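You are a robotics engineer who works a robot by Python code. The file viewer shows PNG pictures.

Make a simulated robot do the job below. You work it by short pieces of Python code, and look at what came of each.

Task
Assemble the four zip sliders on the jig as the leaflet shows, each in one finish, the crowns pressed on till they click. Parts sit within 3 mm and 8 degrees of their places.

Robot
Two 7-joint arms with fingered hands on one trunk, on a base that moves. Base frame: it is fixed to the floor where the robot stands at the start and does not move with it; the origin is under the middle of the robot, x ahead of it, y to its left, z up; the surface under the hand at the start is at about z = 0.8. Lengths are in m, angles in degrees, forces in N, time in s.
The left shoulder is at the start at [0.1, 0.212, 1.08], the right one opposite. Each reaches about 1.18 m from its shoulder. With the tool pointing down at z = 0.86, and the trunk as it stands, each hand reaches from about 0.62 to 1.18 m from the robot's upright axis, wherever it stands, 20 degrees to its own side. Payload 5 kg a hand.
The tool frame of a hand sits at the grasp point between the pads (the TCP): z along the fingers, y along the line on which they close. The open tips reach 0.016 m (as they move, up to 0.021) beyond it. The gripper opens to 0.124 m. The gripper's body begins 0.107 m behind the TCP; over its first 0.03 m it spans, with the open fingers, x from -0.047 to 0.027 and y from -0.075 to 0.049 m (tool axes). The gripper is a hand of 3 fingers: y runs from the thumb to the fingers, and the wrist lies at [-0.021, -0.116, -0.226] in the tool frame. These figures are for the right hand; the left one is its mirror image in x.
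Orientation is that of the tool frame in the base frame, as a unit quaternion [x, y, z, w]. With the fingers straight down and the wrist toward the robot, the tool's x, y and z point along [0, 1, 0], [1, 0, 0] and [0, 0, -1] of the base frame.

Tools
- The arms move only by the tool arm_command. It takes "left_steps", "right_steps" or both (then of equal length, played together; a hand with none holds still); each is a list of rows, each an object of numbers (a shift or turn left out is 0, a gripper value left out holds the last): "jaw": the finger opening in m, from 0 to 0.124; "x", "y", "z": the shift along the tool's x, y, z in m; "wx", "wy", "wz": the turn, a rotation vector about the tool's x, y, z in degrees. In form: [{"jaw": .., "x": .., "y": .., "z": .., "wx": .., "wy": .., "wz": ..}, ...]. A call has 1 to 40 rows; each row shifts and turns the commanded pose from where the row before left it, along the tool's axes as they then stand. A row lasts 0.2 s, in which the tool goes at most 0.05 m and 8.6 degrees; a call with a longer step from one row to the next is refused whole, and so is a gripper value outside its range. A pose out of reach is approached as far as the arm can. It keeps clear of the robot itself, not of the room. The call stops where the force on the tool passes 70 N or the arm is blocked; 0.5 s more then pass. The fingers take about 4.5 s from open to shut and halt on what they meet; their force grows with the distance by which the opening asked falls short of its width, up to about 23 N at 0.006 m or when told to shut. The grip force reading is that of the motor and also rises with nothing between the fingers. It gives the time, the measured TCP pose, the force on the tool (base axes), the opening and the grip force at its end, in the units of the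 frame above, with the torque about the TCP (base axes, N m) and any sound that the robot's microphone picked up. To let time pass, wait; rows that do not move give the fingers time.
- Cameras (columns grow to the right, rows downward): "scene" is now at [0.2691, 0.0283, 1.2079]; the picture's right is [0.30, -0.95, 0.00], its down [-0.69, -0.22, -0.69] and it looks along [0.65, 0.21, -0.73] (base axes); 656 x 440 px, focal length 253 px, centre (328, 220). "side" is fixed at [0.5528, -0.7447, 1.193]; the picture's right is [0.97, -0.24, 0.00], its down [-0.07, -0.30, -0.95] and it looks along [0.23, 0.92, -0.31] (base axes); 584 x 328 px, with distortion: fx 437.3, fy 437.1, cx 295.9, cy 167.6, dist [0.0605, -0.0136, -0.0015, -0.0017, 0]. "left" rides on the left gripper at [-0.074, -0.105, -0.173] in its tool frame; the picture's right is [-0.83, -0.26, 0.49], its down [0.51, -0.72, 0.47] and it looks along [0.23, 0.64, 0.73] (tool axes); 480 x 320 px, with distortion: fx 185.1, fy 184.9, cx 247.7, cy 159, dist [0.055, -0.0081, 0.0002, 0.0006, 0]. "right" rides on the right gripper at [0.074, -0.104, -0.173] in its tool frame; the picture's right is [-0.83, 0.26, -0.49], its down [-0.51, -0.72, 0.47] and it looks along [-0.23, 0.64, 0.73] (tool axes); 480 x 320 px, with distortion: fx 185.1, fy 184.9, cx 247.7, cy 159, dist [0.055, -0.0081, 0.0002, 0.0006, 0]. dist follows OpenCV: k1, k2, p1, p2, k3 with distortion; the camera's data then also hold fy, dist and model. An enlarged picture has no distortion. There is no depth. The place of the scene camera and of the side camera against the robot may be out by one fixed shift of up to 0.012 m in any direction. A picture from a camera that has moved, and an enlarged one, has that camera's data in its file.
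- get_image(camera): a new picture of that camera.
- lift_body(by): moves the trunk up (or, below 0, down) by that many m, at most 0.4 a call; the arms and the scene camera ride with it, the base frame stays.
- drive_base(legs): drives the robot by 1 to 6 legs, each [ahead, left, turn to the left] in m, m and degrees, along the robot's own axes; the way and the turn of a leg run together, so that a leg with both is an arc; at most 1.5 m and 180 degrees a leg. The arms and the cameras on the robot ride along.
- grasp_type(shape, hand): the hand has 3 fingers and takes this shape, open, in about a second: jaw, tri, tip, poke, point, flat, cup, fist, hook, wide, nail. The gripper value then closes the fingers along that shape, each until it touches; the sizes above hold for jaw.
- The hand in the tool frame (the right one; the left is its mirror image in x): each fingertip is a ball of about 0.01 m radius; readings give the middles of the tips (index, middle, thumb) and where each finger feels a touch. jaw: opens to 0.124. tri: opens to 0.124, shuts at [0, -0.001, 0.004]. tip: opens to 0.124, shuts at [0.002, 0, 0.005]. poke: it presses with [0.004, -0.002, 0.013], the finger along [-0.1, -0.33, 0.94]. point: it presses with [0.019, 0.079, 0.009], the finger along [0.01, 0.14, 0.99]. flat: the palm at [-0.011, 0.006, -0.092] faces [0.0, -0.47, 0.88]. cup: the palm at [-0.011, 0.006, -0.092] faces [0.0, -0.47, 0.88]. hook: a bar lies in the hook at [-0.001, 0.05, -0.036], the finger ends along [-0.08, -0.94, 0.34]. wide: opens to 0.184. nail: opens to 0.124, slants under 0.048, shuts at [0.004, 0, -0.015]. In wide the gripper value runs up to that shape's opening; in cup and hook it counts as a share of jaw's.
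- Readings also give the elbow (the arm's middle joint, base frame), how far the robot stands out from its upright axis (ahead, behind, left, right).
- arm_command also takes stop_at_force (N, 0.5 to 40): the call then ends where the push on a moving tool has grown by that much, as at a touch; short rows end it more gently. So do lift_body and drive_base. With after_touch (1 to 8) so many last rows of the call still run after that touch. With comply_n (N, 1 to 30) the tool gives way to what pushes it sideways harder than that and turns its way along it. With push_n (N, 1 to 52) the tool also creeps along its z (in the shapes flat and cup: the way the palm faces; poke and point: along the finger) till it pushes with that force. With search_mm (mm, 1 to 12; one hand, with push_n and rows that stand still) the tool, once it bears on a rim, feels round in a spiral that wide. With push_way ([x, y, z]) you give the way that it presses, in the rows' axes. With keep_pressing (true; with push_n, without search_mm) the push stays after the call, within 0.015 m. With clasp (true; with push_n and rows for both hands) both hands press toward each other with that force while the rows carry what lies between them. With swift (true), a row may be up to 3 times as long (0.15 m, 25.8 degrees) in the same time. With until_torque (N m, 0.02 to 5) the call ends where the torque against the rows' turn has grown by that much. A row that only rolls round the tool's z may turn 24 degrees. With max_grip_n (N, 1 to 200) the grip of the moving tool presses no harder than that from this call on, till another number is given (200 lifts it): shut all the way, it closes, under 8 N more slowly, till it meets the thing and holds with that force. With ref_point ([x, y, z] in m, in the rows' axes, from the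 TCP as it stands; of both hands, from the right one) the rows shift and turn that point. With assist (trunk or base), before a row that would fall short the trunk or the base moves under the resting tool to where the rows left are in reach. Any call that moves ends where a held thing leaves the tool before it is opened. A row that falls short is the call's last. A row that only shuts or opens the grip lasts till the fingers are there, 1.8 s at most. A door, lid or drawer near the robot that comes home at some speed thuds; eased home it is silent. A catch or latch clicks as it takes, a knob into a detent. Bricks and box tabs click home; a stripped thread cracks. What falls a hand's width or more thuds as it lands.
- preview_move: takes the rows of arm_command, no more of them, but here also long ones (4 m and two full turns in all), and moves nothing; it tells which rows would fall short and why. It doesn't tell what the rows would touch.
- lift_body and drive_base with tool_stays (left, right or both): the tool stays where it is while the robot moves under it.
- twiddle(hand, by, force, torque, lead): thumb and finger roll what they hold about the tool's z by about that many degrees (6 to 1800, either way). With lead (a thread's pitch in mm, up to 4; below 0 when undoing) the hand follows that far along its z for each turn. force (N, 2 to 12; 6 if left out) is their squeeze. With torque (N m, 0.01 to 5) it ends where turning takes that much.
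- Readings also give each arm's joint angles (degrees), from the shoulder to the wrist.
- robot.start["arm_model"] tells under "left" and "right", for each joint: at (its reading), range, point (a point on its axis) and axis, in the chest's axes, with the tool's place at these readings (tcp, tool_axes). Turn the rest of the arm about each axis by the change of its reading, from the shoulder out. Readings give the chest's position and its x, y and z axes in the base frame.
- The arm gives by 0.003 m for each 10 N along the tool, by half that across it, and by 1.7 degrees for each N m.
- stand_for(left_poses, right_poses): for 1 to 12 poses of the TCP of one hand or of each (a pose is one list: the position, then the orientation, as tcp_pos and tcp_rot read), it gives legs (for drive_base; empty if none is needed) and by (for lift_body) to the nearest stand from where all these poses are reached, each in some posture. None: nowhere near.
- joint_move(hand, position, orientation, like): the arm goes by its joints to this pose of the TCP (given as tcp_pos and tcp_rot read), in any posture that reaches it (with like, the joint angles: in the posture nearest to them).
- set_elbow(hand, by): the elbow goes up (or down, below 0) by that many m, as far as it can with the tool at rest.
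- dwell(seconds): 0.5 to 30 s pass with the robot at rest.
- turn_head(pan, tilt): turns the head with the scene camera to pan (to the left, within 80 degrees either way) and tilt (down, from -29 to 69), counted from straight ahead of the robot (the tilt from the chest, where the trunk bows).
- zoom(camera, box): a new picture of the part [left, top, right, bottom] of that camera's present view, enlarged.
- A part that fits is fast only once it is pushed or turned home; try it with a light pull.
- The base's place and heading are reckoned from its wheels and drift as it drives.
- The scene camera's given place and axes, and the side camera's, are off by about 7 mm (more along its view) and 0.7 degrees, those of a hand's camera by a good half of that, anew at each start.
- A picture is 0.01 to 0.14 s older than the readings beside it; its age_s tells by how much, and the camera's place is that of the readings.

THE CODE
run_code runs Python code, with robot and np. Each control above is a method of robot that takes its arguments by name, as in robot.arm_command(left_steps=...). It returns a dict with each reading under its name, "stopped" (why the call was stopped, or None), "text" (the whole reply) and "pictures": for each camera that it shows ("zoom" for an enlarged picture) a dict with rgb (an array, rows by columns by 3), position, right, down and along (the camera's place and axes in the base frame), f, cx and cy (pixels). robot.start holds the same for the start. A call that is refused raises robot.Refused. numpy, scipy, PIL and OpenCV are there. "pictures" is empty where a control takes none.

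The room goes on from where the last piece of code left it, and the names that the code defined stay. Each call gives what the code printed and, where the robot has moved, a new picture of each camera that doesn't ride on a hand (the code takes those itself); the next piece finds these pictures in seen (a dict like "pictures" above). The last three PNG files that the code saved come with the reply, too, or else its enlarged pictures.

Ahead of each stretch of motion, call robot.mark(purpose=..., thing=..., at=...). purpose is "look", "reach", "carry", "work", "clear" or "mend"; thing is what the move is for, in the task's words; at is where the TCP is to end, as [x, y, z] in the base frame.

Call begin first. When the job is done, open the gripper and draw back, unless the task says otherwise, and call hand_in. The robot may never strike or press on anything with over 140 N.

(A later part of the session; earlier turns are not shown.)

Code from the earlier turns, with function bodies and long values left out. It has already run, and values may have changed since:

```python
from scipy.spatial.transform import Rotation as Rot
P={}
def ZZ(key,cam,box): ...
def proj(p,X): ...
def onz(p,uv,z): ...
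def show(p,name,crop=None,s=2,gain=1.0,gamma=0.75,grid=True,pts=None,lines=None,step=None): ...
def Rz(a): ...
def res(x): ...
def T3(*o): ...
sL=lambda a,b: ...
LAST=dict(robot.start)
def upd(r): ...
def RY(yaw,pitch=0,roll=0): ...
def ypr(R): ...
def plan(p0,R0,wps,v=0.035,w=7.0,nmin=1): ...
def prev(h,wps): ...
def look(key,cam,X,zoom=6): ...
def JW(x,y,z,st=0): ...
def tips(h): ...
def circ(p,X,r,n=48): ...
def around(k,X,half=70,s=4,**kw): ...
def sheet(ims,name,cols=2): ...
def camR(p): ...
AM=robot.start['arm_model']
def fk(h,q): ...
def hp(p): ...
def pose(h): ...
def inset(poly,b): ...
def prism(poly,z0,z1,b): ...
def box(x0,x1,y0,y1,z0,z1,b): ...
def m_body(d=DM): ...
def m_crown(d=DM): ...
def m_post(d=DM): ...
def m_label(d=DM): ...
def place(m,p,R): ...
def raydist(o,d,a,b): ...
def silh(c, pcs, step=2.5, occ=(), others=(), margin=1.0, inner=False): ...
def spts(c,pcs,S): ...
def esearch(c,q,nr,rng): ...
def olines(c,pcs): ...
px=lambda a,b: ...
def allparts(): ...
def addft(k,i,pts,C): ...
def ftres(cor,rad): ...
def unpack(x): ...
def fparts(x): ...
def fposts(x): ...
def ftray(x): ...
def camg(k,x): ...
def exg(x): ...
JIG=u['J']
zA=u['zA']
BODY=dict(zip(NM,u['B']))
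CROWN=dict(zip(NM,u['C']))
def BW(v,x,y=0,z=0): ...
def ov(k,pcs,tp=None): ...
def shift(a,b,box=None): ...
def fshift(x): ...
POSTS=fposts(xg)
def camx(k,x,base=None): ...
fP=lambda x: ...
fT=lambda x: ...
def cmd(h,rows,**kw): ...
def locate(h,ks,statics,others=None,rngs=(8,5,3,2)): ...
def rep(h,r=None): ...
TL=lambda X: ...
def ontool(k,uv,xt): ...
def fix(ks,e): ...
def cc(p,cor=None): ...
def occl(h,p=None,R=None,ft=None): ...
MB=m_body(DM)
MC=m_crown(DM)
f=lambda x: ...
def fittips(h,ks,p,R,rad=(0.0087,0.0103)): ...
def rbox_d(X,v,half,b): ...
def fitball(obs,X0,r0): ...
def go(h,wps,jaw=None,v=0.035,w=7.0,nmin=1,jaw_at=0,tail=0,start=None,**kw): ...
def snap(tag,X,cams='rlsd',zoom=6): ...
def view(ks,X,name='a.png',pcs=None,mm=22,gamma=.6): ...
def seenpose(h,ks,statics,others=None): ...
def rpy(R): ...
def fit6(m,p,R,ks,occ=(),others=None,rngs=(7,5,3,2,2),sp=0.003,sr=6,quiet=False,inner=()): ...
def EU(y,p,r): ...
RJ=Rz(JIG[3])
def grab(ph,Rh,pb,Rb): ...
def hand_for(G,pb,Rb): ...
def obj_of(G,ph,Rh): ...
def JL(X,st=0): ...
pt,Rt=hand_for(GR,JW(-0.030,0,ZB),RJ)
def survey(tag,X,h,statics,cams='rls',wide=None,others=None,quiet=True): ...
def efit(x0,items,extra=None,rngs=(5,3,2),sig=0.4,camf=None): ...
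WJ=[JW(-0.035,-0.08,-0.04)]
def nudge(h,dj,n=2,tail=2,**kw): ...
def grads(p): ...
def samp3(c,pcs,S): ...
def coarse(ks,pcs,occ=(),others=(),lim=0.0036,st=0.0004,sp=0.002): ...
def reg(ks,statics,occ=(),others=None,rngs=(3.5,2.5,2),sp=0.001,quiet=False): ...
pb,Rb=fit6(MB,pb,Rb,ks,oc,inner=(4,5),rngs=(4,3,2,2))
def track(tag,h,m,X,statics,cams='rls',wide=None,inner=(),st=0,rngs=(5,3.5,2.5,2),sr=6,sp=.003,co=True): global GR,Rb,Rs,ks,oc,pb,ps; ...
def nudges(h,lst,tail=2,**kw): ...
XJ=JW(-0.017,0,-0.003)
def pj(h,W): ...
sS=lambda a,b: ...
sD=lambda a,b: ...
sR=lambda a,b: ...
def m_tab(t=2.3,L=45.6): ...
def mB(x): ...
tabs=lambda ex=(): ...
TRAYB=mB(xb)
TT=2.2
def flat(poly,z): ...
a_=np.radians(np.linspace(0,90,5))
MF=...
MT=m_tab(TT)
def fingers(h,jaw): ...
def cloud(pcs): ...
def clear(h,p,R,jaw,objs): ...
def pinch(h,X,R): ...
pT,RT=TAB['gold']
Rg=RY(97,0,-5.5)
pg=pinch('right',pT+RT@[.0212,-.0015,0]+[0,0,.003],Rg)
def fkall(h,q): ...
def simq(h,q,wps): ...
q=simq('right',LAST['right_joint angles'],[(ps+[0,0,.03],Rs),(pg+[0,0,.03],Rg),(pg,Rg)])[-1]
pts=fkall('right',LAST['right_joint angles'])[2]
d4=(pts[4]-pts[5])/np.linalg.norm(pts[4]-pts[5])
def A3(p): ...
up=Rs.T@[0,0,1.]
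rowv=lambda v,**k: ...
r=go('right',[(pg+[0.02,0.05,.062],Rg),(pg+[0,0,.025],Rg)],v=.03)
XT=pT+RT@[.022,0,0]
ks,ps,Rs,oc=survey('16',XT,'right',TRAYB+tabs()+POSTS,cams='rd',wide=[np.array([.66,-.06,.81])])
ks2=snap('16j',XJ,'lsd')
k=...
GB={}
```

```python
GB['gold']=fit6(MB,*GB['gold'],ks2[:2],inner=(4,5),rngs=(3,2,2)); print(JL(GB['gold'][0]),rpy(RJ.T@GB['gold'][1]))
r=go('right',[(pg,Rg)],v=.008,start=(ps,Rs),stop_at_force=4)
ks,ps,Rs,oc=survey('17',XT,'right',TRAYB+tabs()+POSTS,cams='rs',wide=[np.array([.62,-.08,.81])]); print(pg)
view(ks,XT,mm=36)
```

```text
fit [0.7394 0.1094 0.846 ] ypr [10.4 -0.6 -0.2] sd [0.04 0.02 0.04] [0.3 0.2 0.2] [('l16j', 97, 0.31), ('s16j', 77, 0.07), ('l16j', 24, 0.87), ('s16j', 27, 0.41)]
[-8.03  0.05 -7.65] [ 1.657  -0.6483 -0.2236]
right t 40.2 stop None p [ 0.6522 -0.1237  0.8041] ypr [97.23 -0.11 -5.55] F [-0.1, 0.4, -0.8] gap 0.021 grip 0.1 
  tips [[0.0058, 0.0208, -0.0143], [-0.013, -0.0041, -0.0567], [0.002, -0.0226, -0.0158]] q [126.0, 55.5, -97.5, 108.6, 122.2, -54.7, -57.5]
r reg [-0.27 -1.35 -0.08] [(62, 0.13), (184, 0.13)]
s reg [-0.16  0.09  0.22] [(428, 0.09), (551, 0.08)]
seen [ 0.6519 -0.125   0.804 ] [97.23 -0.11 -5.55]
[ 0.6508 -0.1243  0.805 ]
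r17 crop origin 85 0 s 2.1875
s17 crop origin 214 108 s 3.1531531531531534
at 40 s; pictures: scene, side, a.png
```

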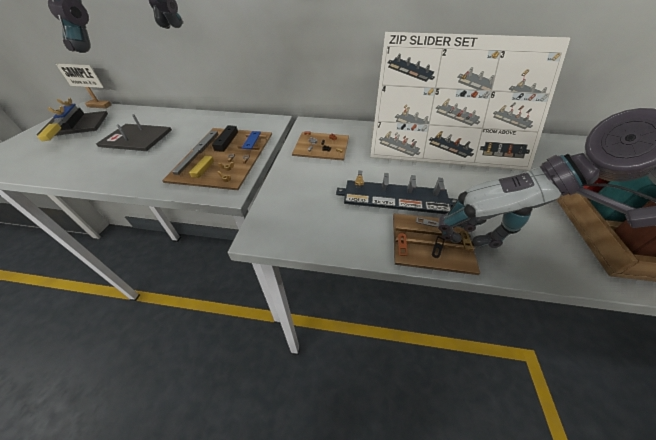

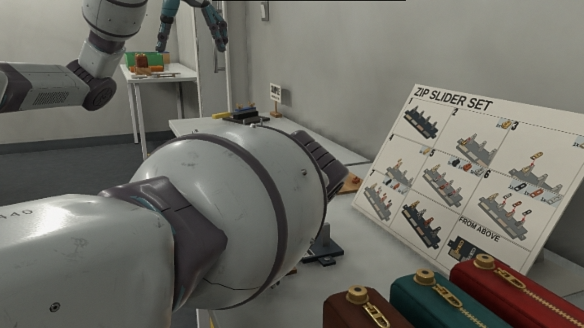

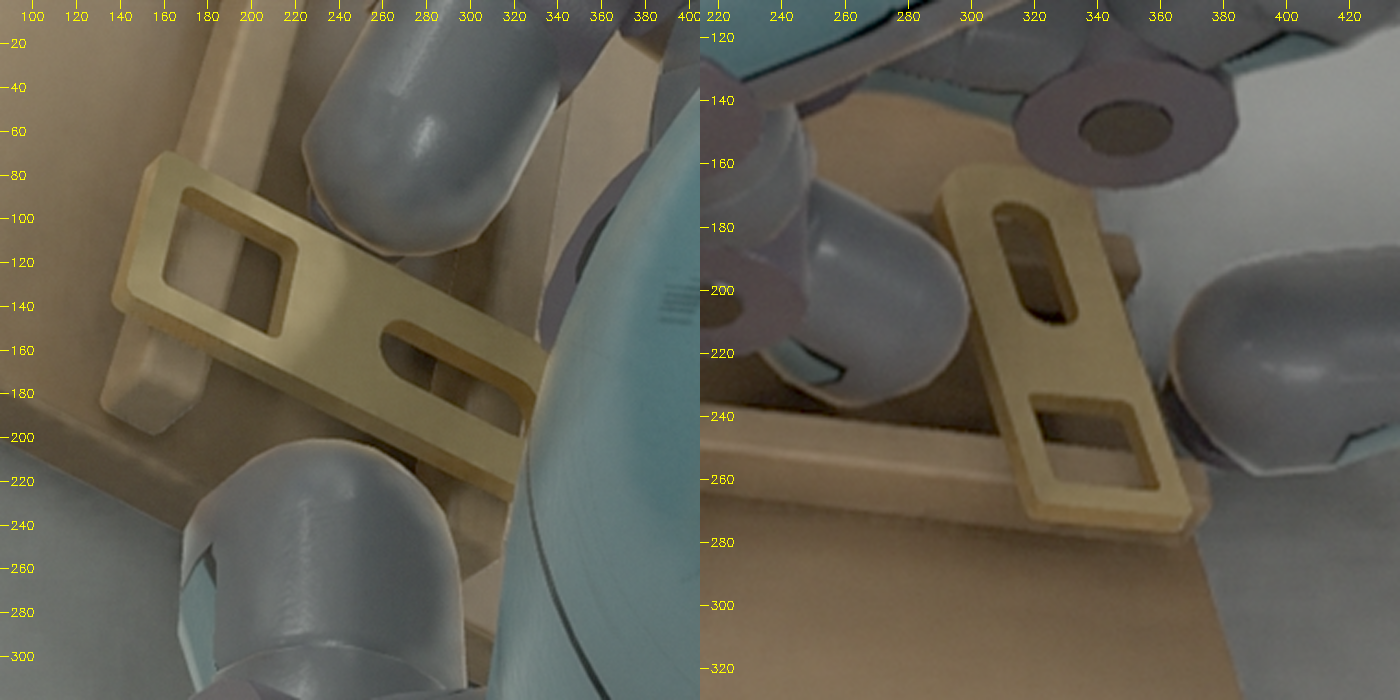

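```python
r=cmd('right',[{'jaw':0.0,'y':-0.0012}]+[{'z':0.0}]*5,max_grip_n=6)
ks=snap('18',XT,'rs'); view(ks,XT,mm=36)
```

```text
right t 41.8 stop None p [ 0.6516 -0.1247  0.8046] ypr [97.3  -0.22 -5.56] F [-0.5, -0.3, -0.3] gap 0.0093 grip 6.4 
  tips [[0.0059, 0.0125, -0.0153], [-0.0135, -0.005, -0.0669], [0.0025, -0.0178, -0.0172]] q [125.9, 55.6, -97.5, 108.6, 122.2, -54.8, -57.6]
  extra {'right_mean force': [0.0, 0.19, -0.01], 'right_touch': [[0.0044, 0.005, -0.0154], None, [0.0049, -0.0105, -0.0161]]}
r18 crop origin 79 0 s 2.1875
s18 crop origin 214 108 s 3.1531531531531534
at 42 s; pictures: scene, side, a.png
```

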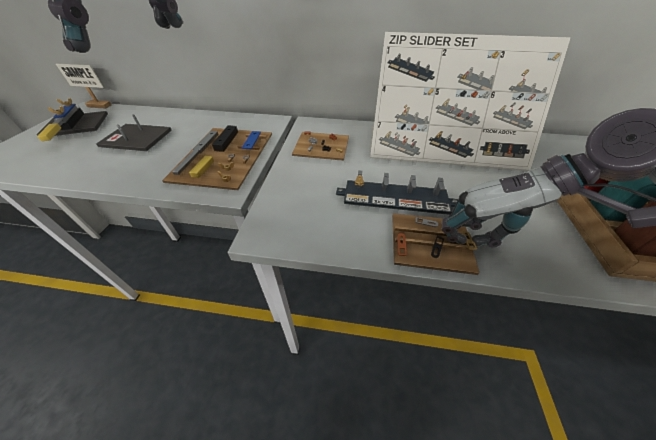

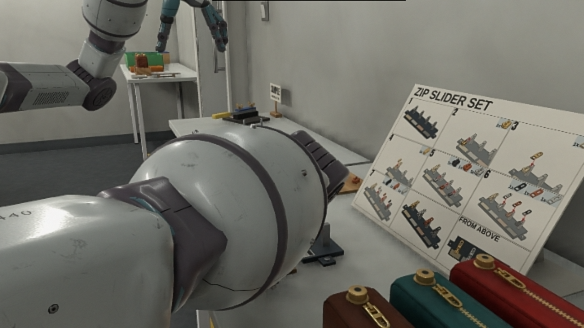

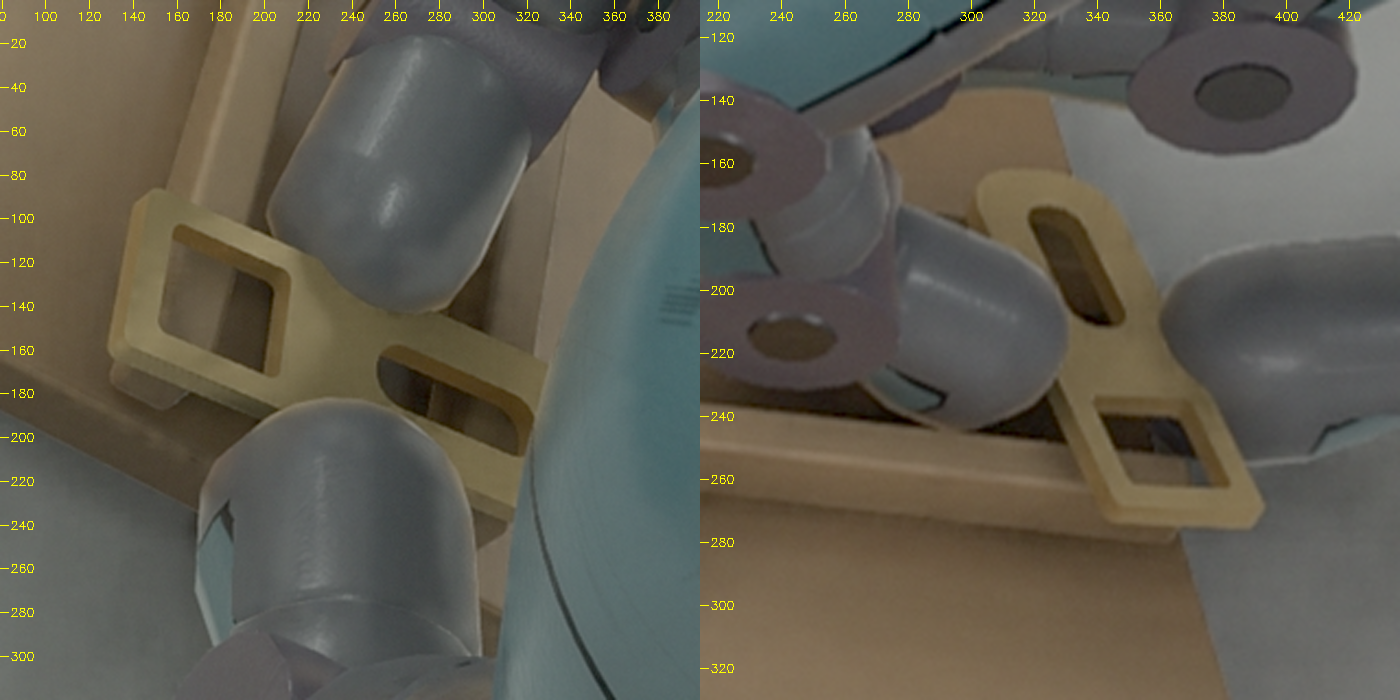

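```python
look('r18w','right',[.62,-.08,.81],4)
STB=TRAYB+tabs(('gold',))+POSTS
ps,Rs=seenpose('right',['r18','r18w'],STB); oc=occl('right',ps,Rs); reg(['s18'],STB,oc)
p_=pT+RT@[0,-.008,0]; R_=Rz(3)@RT; p_=p_+coarse(ks,place(MF[1:],p_,R_),oc)
pb,Rb=fit6(MF,p_,R_,ks,oc,inner=(1,2)); GR=grab(ps,Rs,pb,Rb); print(GR[0]*1000)
def tabgoal(nm,dz=0):
    p,R=GB[nm]; c=p+R@[-0.012,0,0.0077]; Rt=Rz((rpy(R)[0]+JIG[3])/2); c[2]=JIG[2]; return c+Rt@[-.0015,0,dz],Rt
pt,Rt=hand_for(GR,*tabgoal('gold',.010)); print(pt,ypr(Rt))
robot.mark(purpose='carry',thing='gold pull tab',at=A3(pt-[0,0,.01]))
r=go('right',[(ps+[0,0,.025],Rs),(ps+[.02,.05,.06],Rs),(pt+[-.005,-.02,.016],Rt),(pt,Rt)],v=.025,start=(ps,Rs),tail=1)
def jigst(): return POSTS+sum([place(MB,*v) for v in GB.values()],[])
XJ=JW(-.008,0,.005)
track('19','right',MF,XJ,jigst(),wide=WJ,inner=(1,2)); print('goal',JL(tabgoal('gold')[0]))
view(ks,XJ,pcs=place(MF,pb,Rb),mm=32)
```

```text
reg [ 0.71 -2.6  -0.61] [('r18', 61, 0.29), ('r18w', 182, 0.32)]
seen [ 0.6523 -0.1273  0.804 ] [97.3  -0.22 -5.56]
reg [-0.29  0.11  0.32] [('s18', 386, 0.12)]
fit [ 0.6271 -0.1369  0.8195] ypr [13.7 -0.9  1.7] sd [0.02 0.02 0.03] [0.1 0.1 0.1] [('r18', 104, 0.19), ('s18', 82, 0.63), ('r18', 102, 0.38), ('s18', 77, 0.61)]
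[ 26.1686  -4.7908 -16.1896]
[0.7518 0.1143 0.8476] [93.0725  0.489  -3.7228]
right t 45.1 stop None p [0.7539 0.1154 0.8493] ypr [92.91  0.51 -3.61] F [0.2, 0.5, 0.3] gap 0.0094 grip 6.4 
  tips [[0.0061, 0.0131, -0.0135], [-0.0127, -0.003, -0.071], [0.0046, -0.0176, -0.0164]] q [130.8, 25.3, -98.3, 88.2, 120.0, -50.7, -41.1]
  extra {'right_touch': [[0.0053, 0.0047, -0.015], None, [0.0037, -0.009, -0.0163]]}
r reg [-2.47 -0.7  -1.02] [(307, 0.3), (407, 0.15)]
l reg [ 3.11  1.14 -0.21] [(465, 0.15), (742, 0.14)]
s reg [-0.03 -0.    0.01] [(613, 0.09), (944, 0.1)]
seen [0.7514 0.1147 0.8482] [92.91  0.51 -3.61]
fit [0.7255 0.1091 0.8611] ypr [ 7.9 -0.3 -3.2] sd [0.02 0.02 0.03] [0.2 0.1 0.1] [('r19', 89, 0.43), ('l19', 45, 0.28), ('s19', 58, 0.36), ('r19', 67, 1.03), ('l19', 37, 1.08), ('s19', 42, 0.58)]
pred [-21.92   0.27  10.69] [ 0.7  0.  -0.1] fit [-21.87   1.87   7.5 ] [-0.9 -0.3 -3.2]
goal [-21.62  -0.29   0.  ]
r19 crop origin 91 0 s 2.1875
l19 crop origin 172 83 s 4.375
s19 crop origin 245 132 s 4.117647058823529
at 45 s; pictures: scene, side, a.png
```

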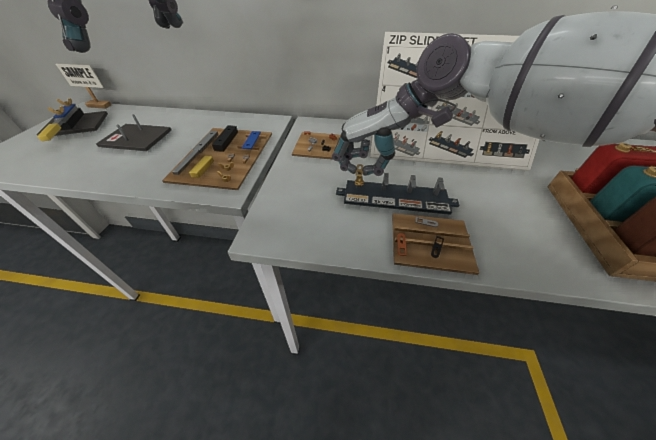

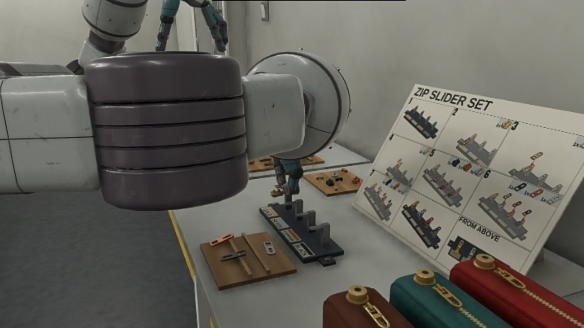

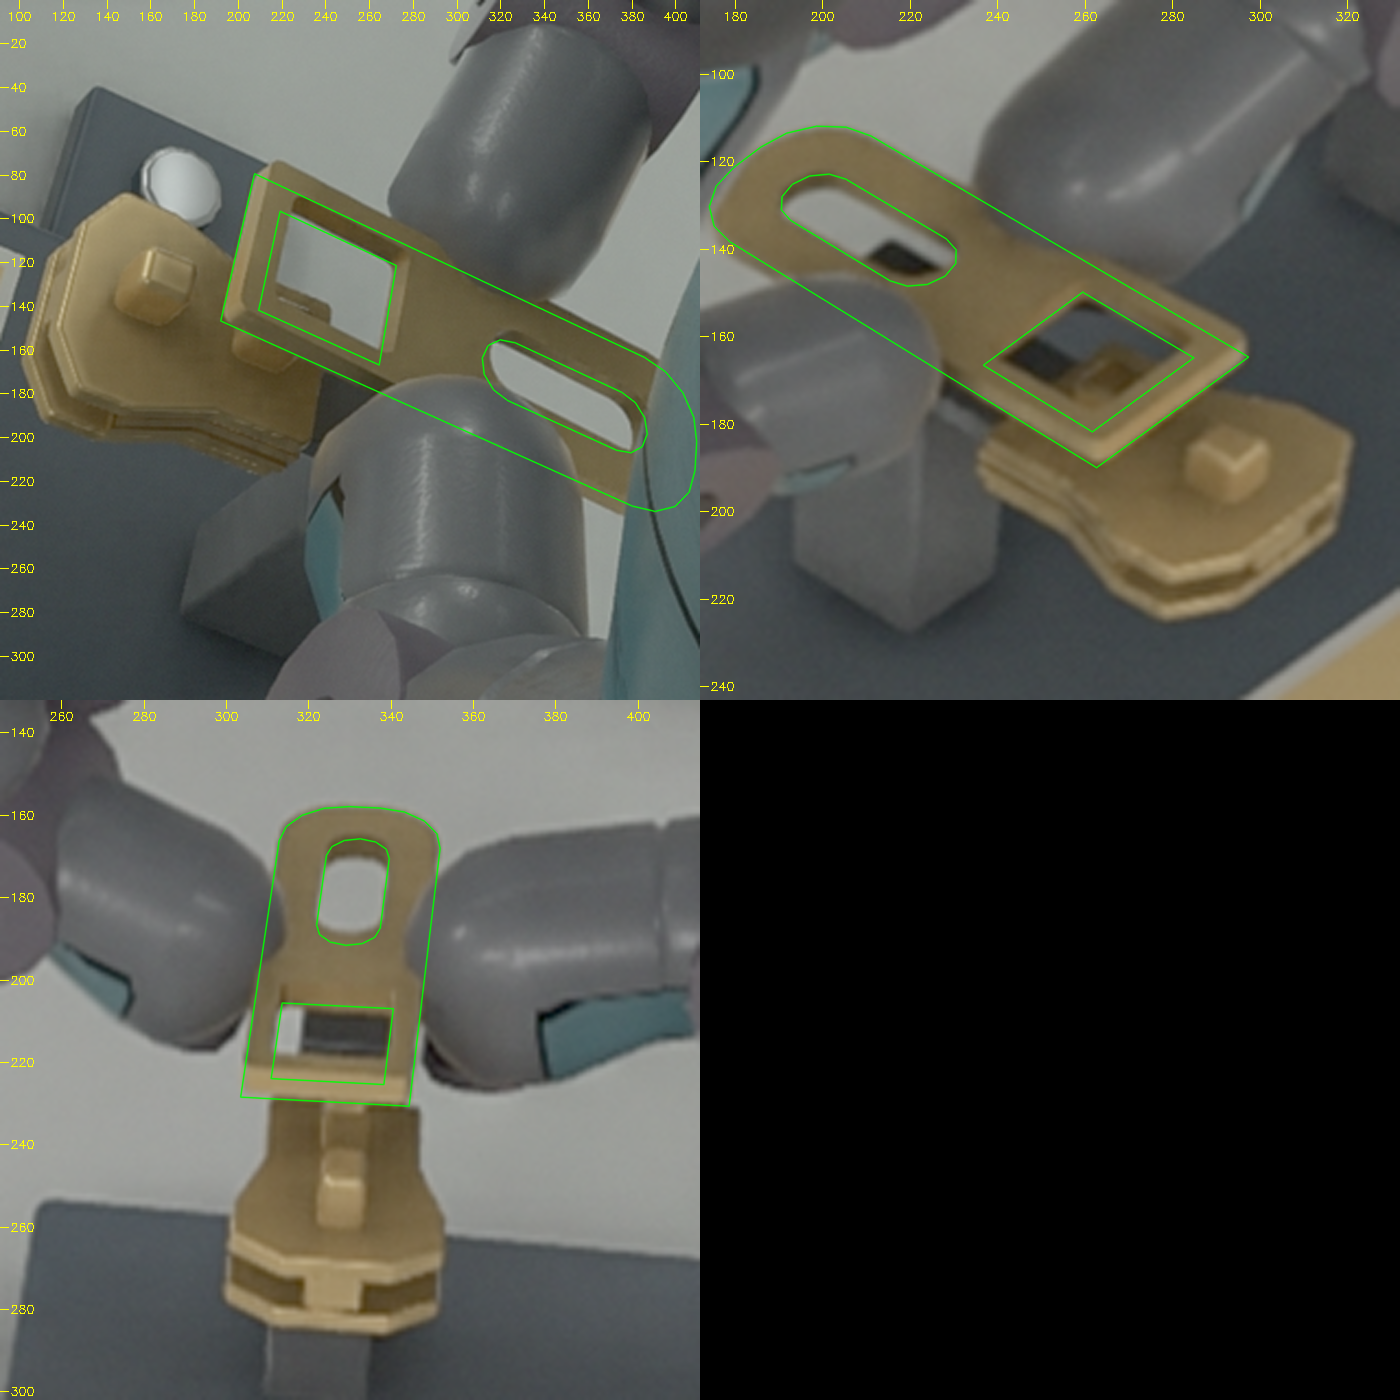

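```python
def m_tab2():
    A=[(39.5+6*np.sin(b),1.5+6*np.cos(b)) for b in a_]; mir=lambda L:[(x,-y) for x,y in L]; o=[]
    for L in([(0,7.5),(39.5,7.5),(39.5,5),(0,5)],[(14.3,7.5),(39.5,7.5),(43.7,5.7),(43.7,2.9),(14.3,2.9)],[(22,0.8),(23.6,0.8),(25.7,2.9),(25.7,4),(22,4)],[(42,.8),(40.4,.8),(38.3,2.9),(38.3,4),(42,4)]):
        o+=[prism(L,0,TT,.15),prism(mir(L),0,TT,.15)]
    cap=[(40.4,7.4)]+A[1:]
    return o+[box(0,3,-7.5,7.5,0,TT,.15),box(14.3,23.6,-7,7,0,TT,.15),prism(cap+mir(cap)[::-1],0,TT,.15)]
MT2=m_tab2()
look('d19','side',XJ); reg(['d19'],jigst(),oc,sp=.0003); ks=['r19','l19','s19','d19']
p_,R_=JW(-.022,.001,.0095),RJ@EU(-.5,0,-1); p_=p_+coarse(ks,place(MT2,p_,R_),oc)
pb,Rb=fit6(MT2,p_,R_,ks,oc,rngs=(4,3,2,2)); print(JL(pb),rpy(RJ.T@Rb)); GR=grab(ps,Rs,pb,Rb)
view(ks,XJ,pcs=place(MT,pb,Rb)+place(MF[1:],pb,Rb),mm=32)
```

```text
reg [-0.01 -0.   -0.1 ] [('d19', 365, 0.1)]
fit [0.7253 0.1092 0.8639] ypr [ 8.   3.2 -1. ] sd [0.01 0.01 0.02] [0.1 0.1 0. ] [('r19', 250, 0.44), ('l19', 144, 0.35), ('s19', 132, 0.39), ('d19', 80, 0.31)]
[-22.08   2.02  10.3 ] [-0.7788  3.1551 -1.0332]
r19 crop origin 91 0 s 2.1875
l19 crop origin 172 83 s 4.375
s19 crop origin 245 132 s 4.117647058823529
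d19 crop origin 202 71 s 3.932584269662921
at 45 s; pictures: a.png
```

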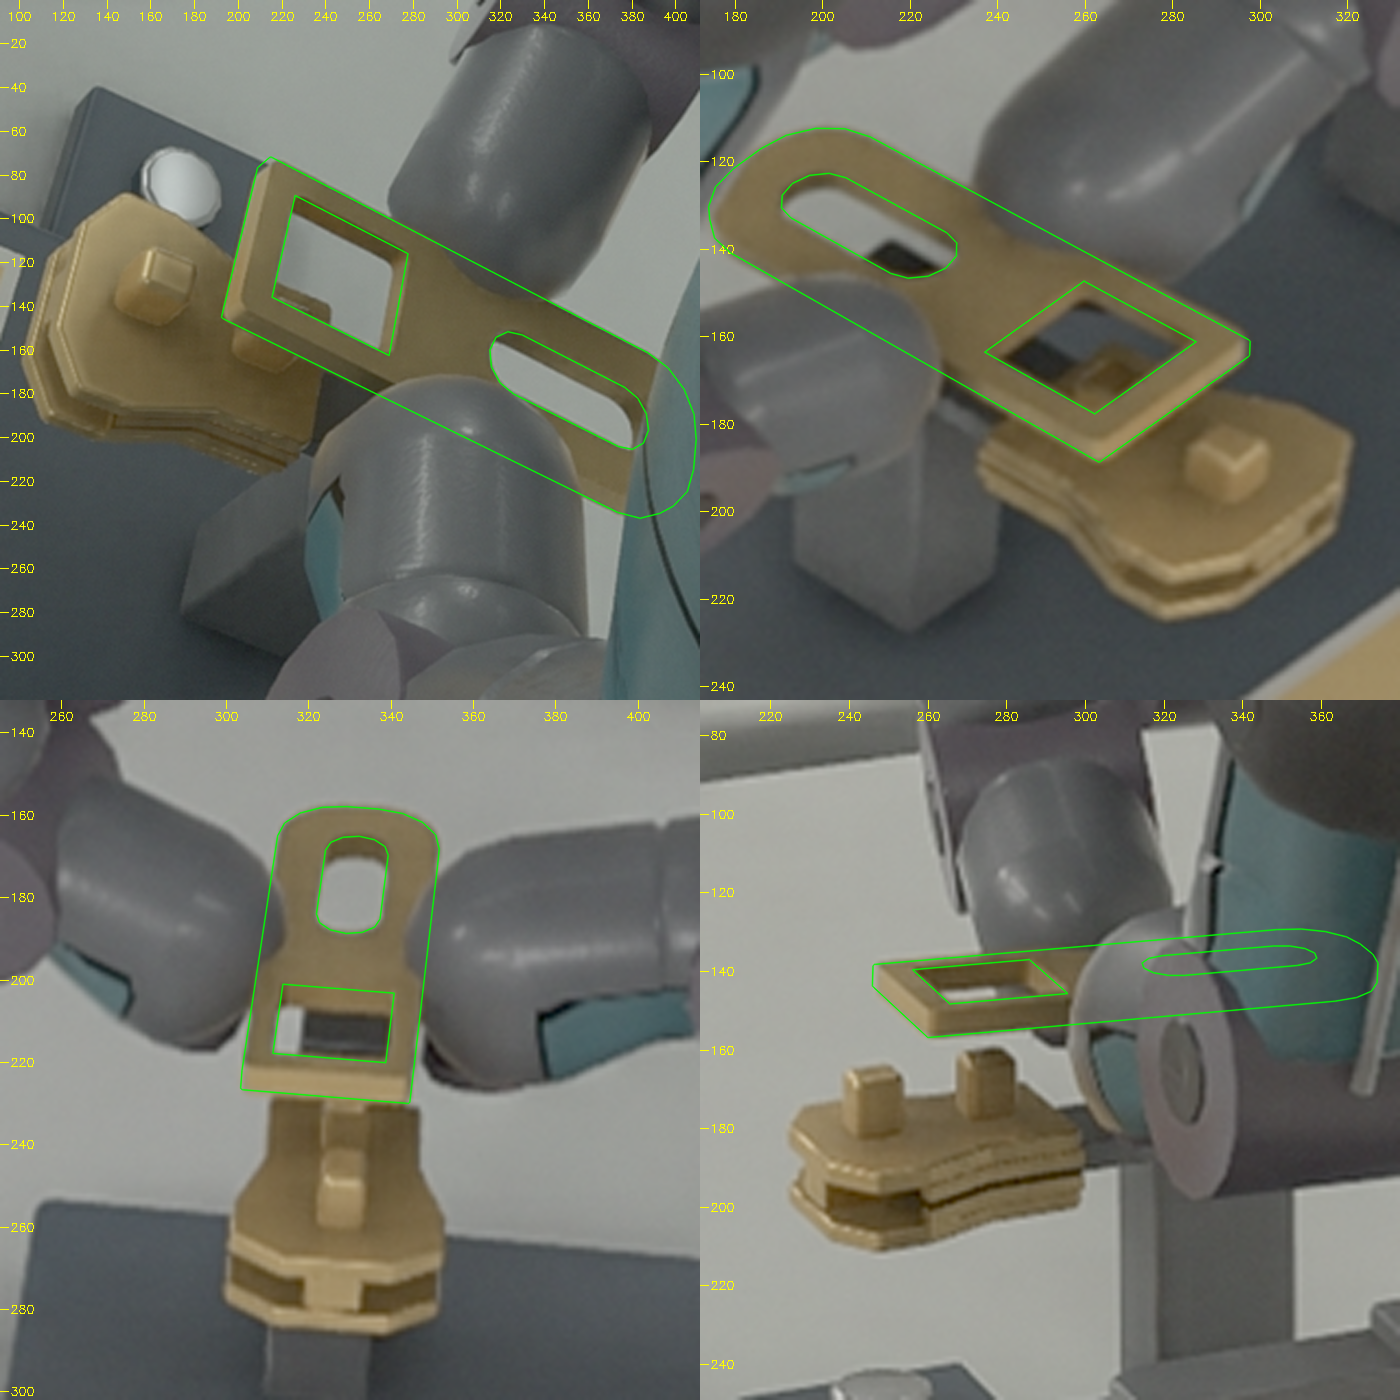

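```python
r=go('right',[hand_for(GR,*tabgoal('gold',.007)),hand_for(GR,*tabgoal('gold',.0004))],v=.003,start=(ps,Rs),tail=2,stop_at_force=3)
XJ=JW(-.008,0,.002)
track('20','right',MT2,XJ,jigst(),cams='rlsd',wide=WJ); print('goal',JL(tabgoal('gold')[0]))
view(ks,XJ,mm=28)
```

```text
right t 46.5 stop None p [0.7527 0.1158 0.8388] ypr [94.89 -2.5  -4.81] F [-0.7, -0.3, 1.0] gap 0.0097 grip 6.1 
  tips [[0.0066, 0.0122, -0.0146], [-0.0127, -0.003, -0.071], [0.0046, -0.0176, -0.0164]] q [129.4, 26.2, -97.6, 89.5, 118.2, -48.6, -43.5]
  extra {'right_mean force': [0.35, -0.35, 1.83], 'right_touch': [[0.0052, 0.0046, -0.0152], None, [0.0043, -0.0093, -0.0171]]}
r reg [-0.31 -0.61 -0.32] [(291, 0.3), (412, 0.19)]
l reg [2.93 1.38 0.22] [(444, 0.26), (731, 0.17)]
s reg [ 0.05 -0.01 -0.02] [(583, 0.1), (911, 0.09)]
d reg [ 0.07  0.09 -0.05] [(352, 0.22), (879, 0.14)]
seen [0.7523 0.1152 0.8385] [94.89 -2.5  -4.81]
fit [0.7254 0.1087 0.8541] ypr [ 8.7 -0.1 -0.1] sd [0.01 0.02 0.02] [0.1 0.1 0.1] [('r20', 243, 0.31), ('l20', 113, 0.43), ('s20', 142, 0.23), ('d20', 78, 0.46)]
pred [-21.81   1.28  -0.93] [ 1.   0.1 -0.1] fit [-22.03   1.49   0.44] [-0.1 -0.1 -0.1]
goal [-21.62  -0.29   0.  ]
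r20 crop origin 85 0 s 2.2435897435897436
l20 crop origin 182 91 s 5.0
s20 crop origin 256 144 s 4.72972972972973
d20 crop origin 213 84 s 4.487179487179487
at 47 s; pictures: scene, side, a.png
```

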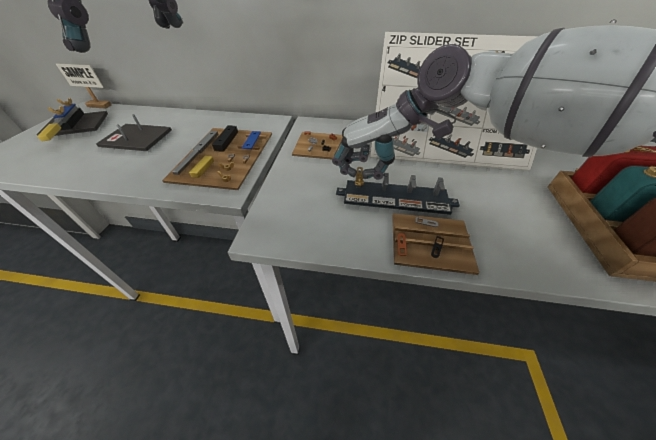

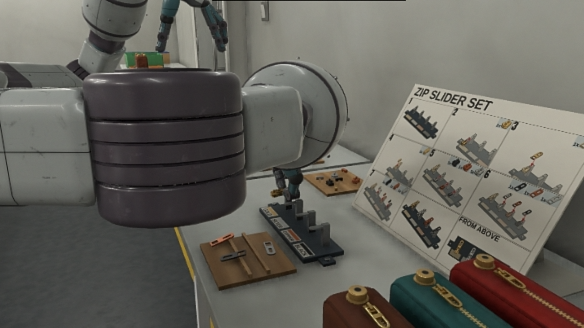

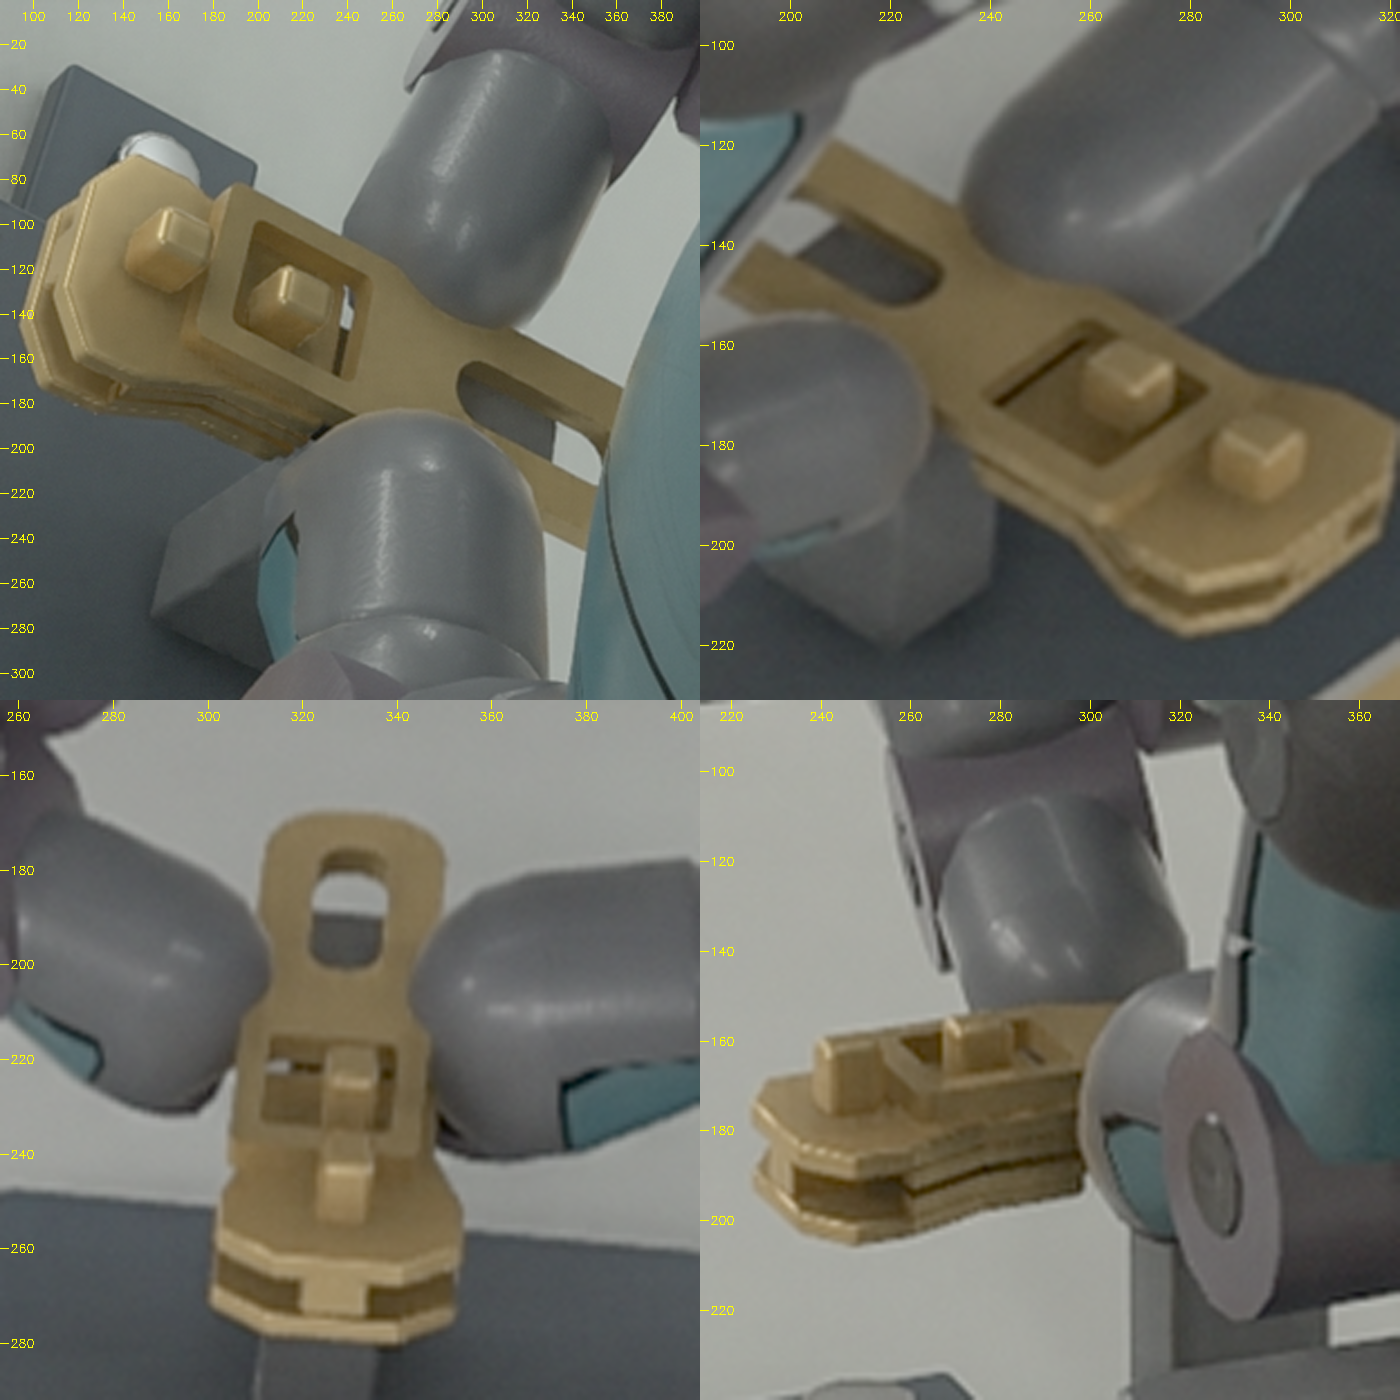

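```python
LOG=[]
r=nudge('right',(0.3,-1.6,0.7))
track('21','right',MT2,XJ,jigst(),cams='rlsd',wide=WJ)
view(ks[:3:2],XJ,mm=28)
```

```text
right t 47.4 stop None p [0.7545 0.1149 0.8395] ypr [94.75 -2.43 -4.84] F [-0.3, 0.5, 0.3] gap 0.0097 grip 6.3 
  tips [[0.0066, 0.0122, -0.0146], [-0.0127, -0.003, -0.071], [0.0046, -0.0176, -0.0164]] q [129.3, 26.3, -97.5, 89.4, 118.2, -48.9, -43.7]
  extra {'right_mean force': [-0.25, 0.35, 0.94], 'right_touch': [[0.0049, 0.0051, -0.0156], None, [0.0033, -0.0103, -0.0166]]}
r reg [-0.68 -1.74 -0.49] [(326, 0.29), (408, 0.15)]
l reg [2.93 1.44 0.19] [(446, 0.28), (729, 0.17)]
s reg [-0.06 -0.03 -0.02] [(592, 0.1), (916, 0.09)]
d reg [ 0.04 -0.03  0.01] [(359, 0.22), (877, 0.14)]
seen [0.7539 0.1131 0.839 ] [94.75 -2.43 -4.84]
fit [0.7269 0.1063 0.8541] ypr [10.   0.   0.5] sd [0.01 0.02 0.02] [0.1 0.1 0.1] [('r21', 237, 0.28), ('l21', 112, 0.31), ('s21', 138, 0.34), ('d21', 82, 0.51)]
pred [-20.83  -0.68   0.97] [-0.2 -0.1 -0. ] fit [-20.88  -1.15   0.47] [1.3 0.  0.5]
r21 crop origin 93 0 s 2.2580645161290325
s21 crop origin 256 144 s 4.72972972972973
at 47 s; pictures: scene, side, a.png
```

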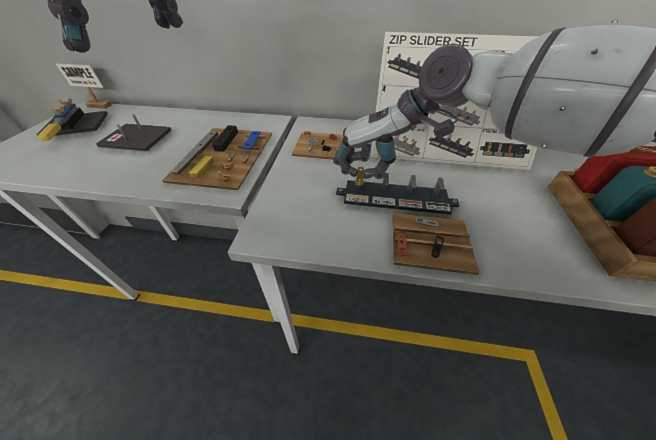

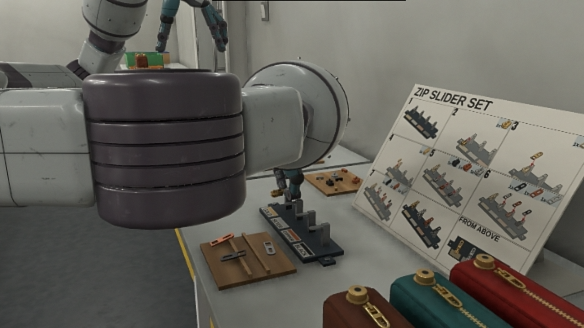

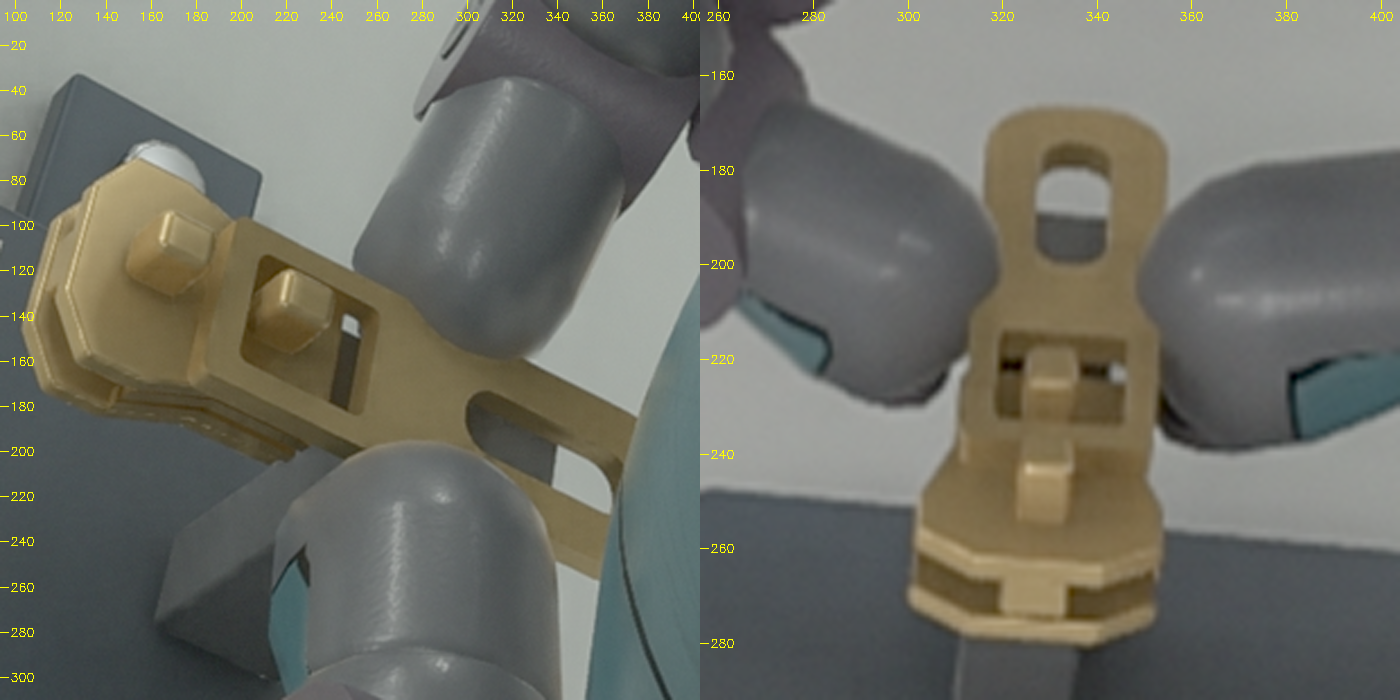

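```python
def trayst(): return sum([place(MB,np.r_[v[:2],zA],Rz(v[2])) for n,v in BODY.items() if n not in GB]+[place(MC,np.r_[v[:2],zA],Rz(v[2])) for n,v in CROWN.items() if n not in GC],[])
def trayobjs(): return {**{n+'B':place(MB,np.r_[v[:2],zA],Rz(v[2])) for n,v in BODY.items() if n not in GB},**{n+'C':place(MC,np.r_[v[:2],zA],Rz(v[2])) for n,v in CROWN.items() if n not in GC}}
GC={}; GT={'gold':(pb,Rb)}
PM={'right':np.array([.0042,-0.0008,-.0155]),'left':np.array([-.0042,-0.0008,-.0155])}
Rg=RY(CROWN['gold'][2]-90-3.5,0,-2); pg=pinch('right',np.r_[CROWN['gold'][:2],zA+.0122],Rg); print(pg,clear('right',pg,Rg,.017,trayobjs()))
robot.mark(purpose='clear',thing='gold pull tab',at=A3(ps+[0,0,.03]))
r=cmd('right',[{'jaw':0.021}])
robot.mark(purpose='reach',thing='gold crown',at=A3(pg))
r=go('right',[(ps+[0,0,.035],Rs),(pg+[-.05,-.03,.075],RY(15,0,-2)),(pg+[0,0,.025],Rg)],v=.03,start=(ps,Rs),jaw=0.017,jaw_at=6,tail=1)
XC=np.r_[CROWN['gold'][:2],zA+.005]
ks,ps,Rs,oc=survey('22',XC,'right',trayst(),cams='r',wide=[np.array([.90,.26,.81])])
view(ks,XC,pcs=trayst(),mm=40)
ks2=snap('22j',XJ,'lsd'); view(ks2,XJ,'b.png',mm=30,pcs=place(MF,*GT['gold']))
```

```text
[0.8935 0.1941 0.8059] {'goldC:t1': np.float64(4.4)}
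right t 49.0 stop None p [0.753  0.118  0.8399] ypr [95.01 -2.48 -4.64] F [0.9, 6.5, 1.0] gap 0.0246 grip 0.1 
  tips [[0.0051, 0.0176, -0.0137], [-0.0127, -0.003, -0.071], [0.0042, -0.0221, -0.0193]] q [129.5, 26.1, -97.6, 89.3, 118.2, -48.9, -43.5]
  extra {'right_mean force': [-0.26, 2.27, 0.84], 'right_touch': [None, None, [0.0001, -0.0586, -0.0176]]}
right t 53.4 stop None p [0.8919 0.1952 0.8315] ypr [-20.56   0.31  -2.27] F [0.2, 0.4, -0.5] gap 0.0159 grip 0.0 
  tips [[0.0051, 0.0176, -0.0137], [-0.0129, -0.0041, -0.0569], [0.0026, -0.0201, -0.0161]] q [137.2, -1.9, -111.2, 69.6, 67.9, -75.9, 98.3]
r reg [ 0.56 -0.17 -0.56] [(196, 0.2), (438, 0.24)]
seen [0.8924 0.195  0.8309] [-20.56   0.31  -2.27]
r22 crop origin 79 0 s 2.1875
l22j crop origin 169 84 s 4.72972972972973
s22j crop origin 251 142 s 4.430379746835443
d22j crop origin 208 79 s 4.216867469879518
at 53 s; pictures: scene, side, a.png, b.png
```

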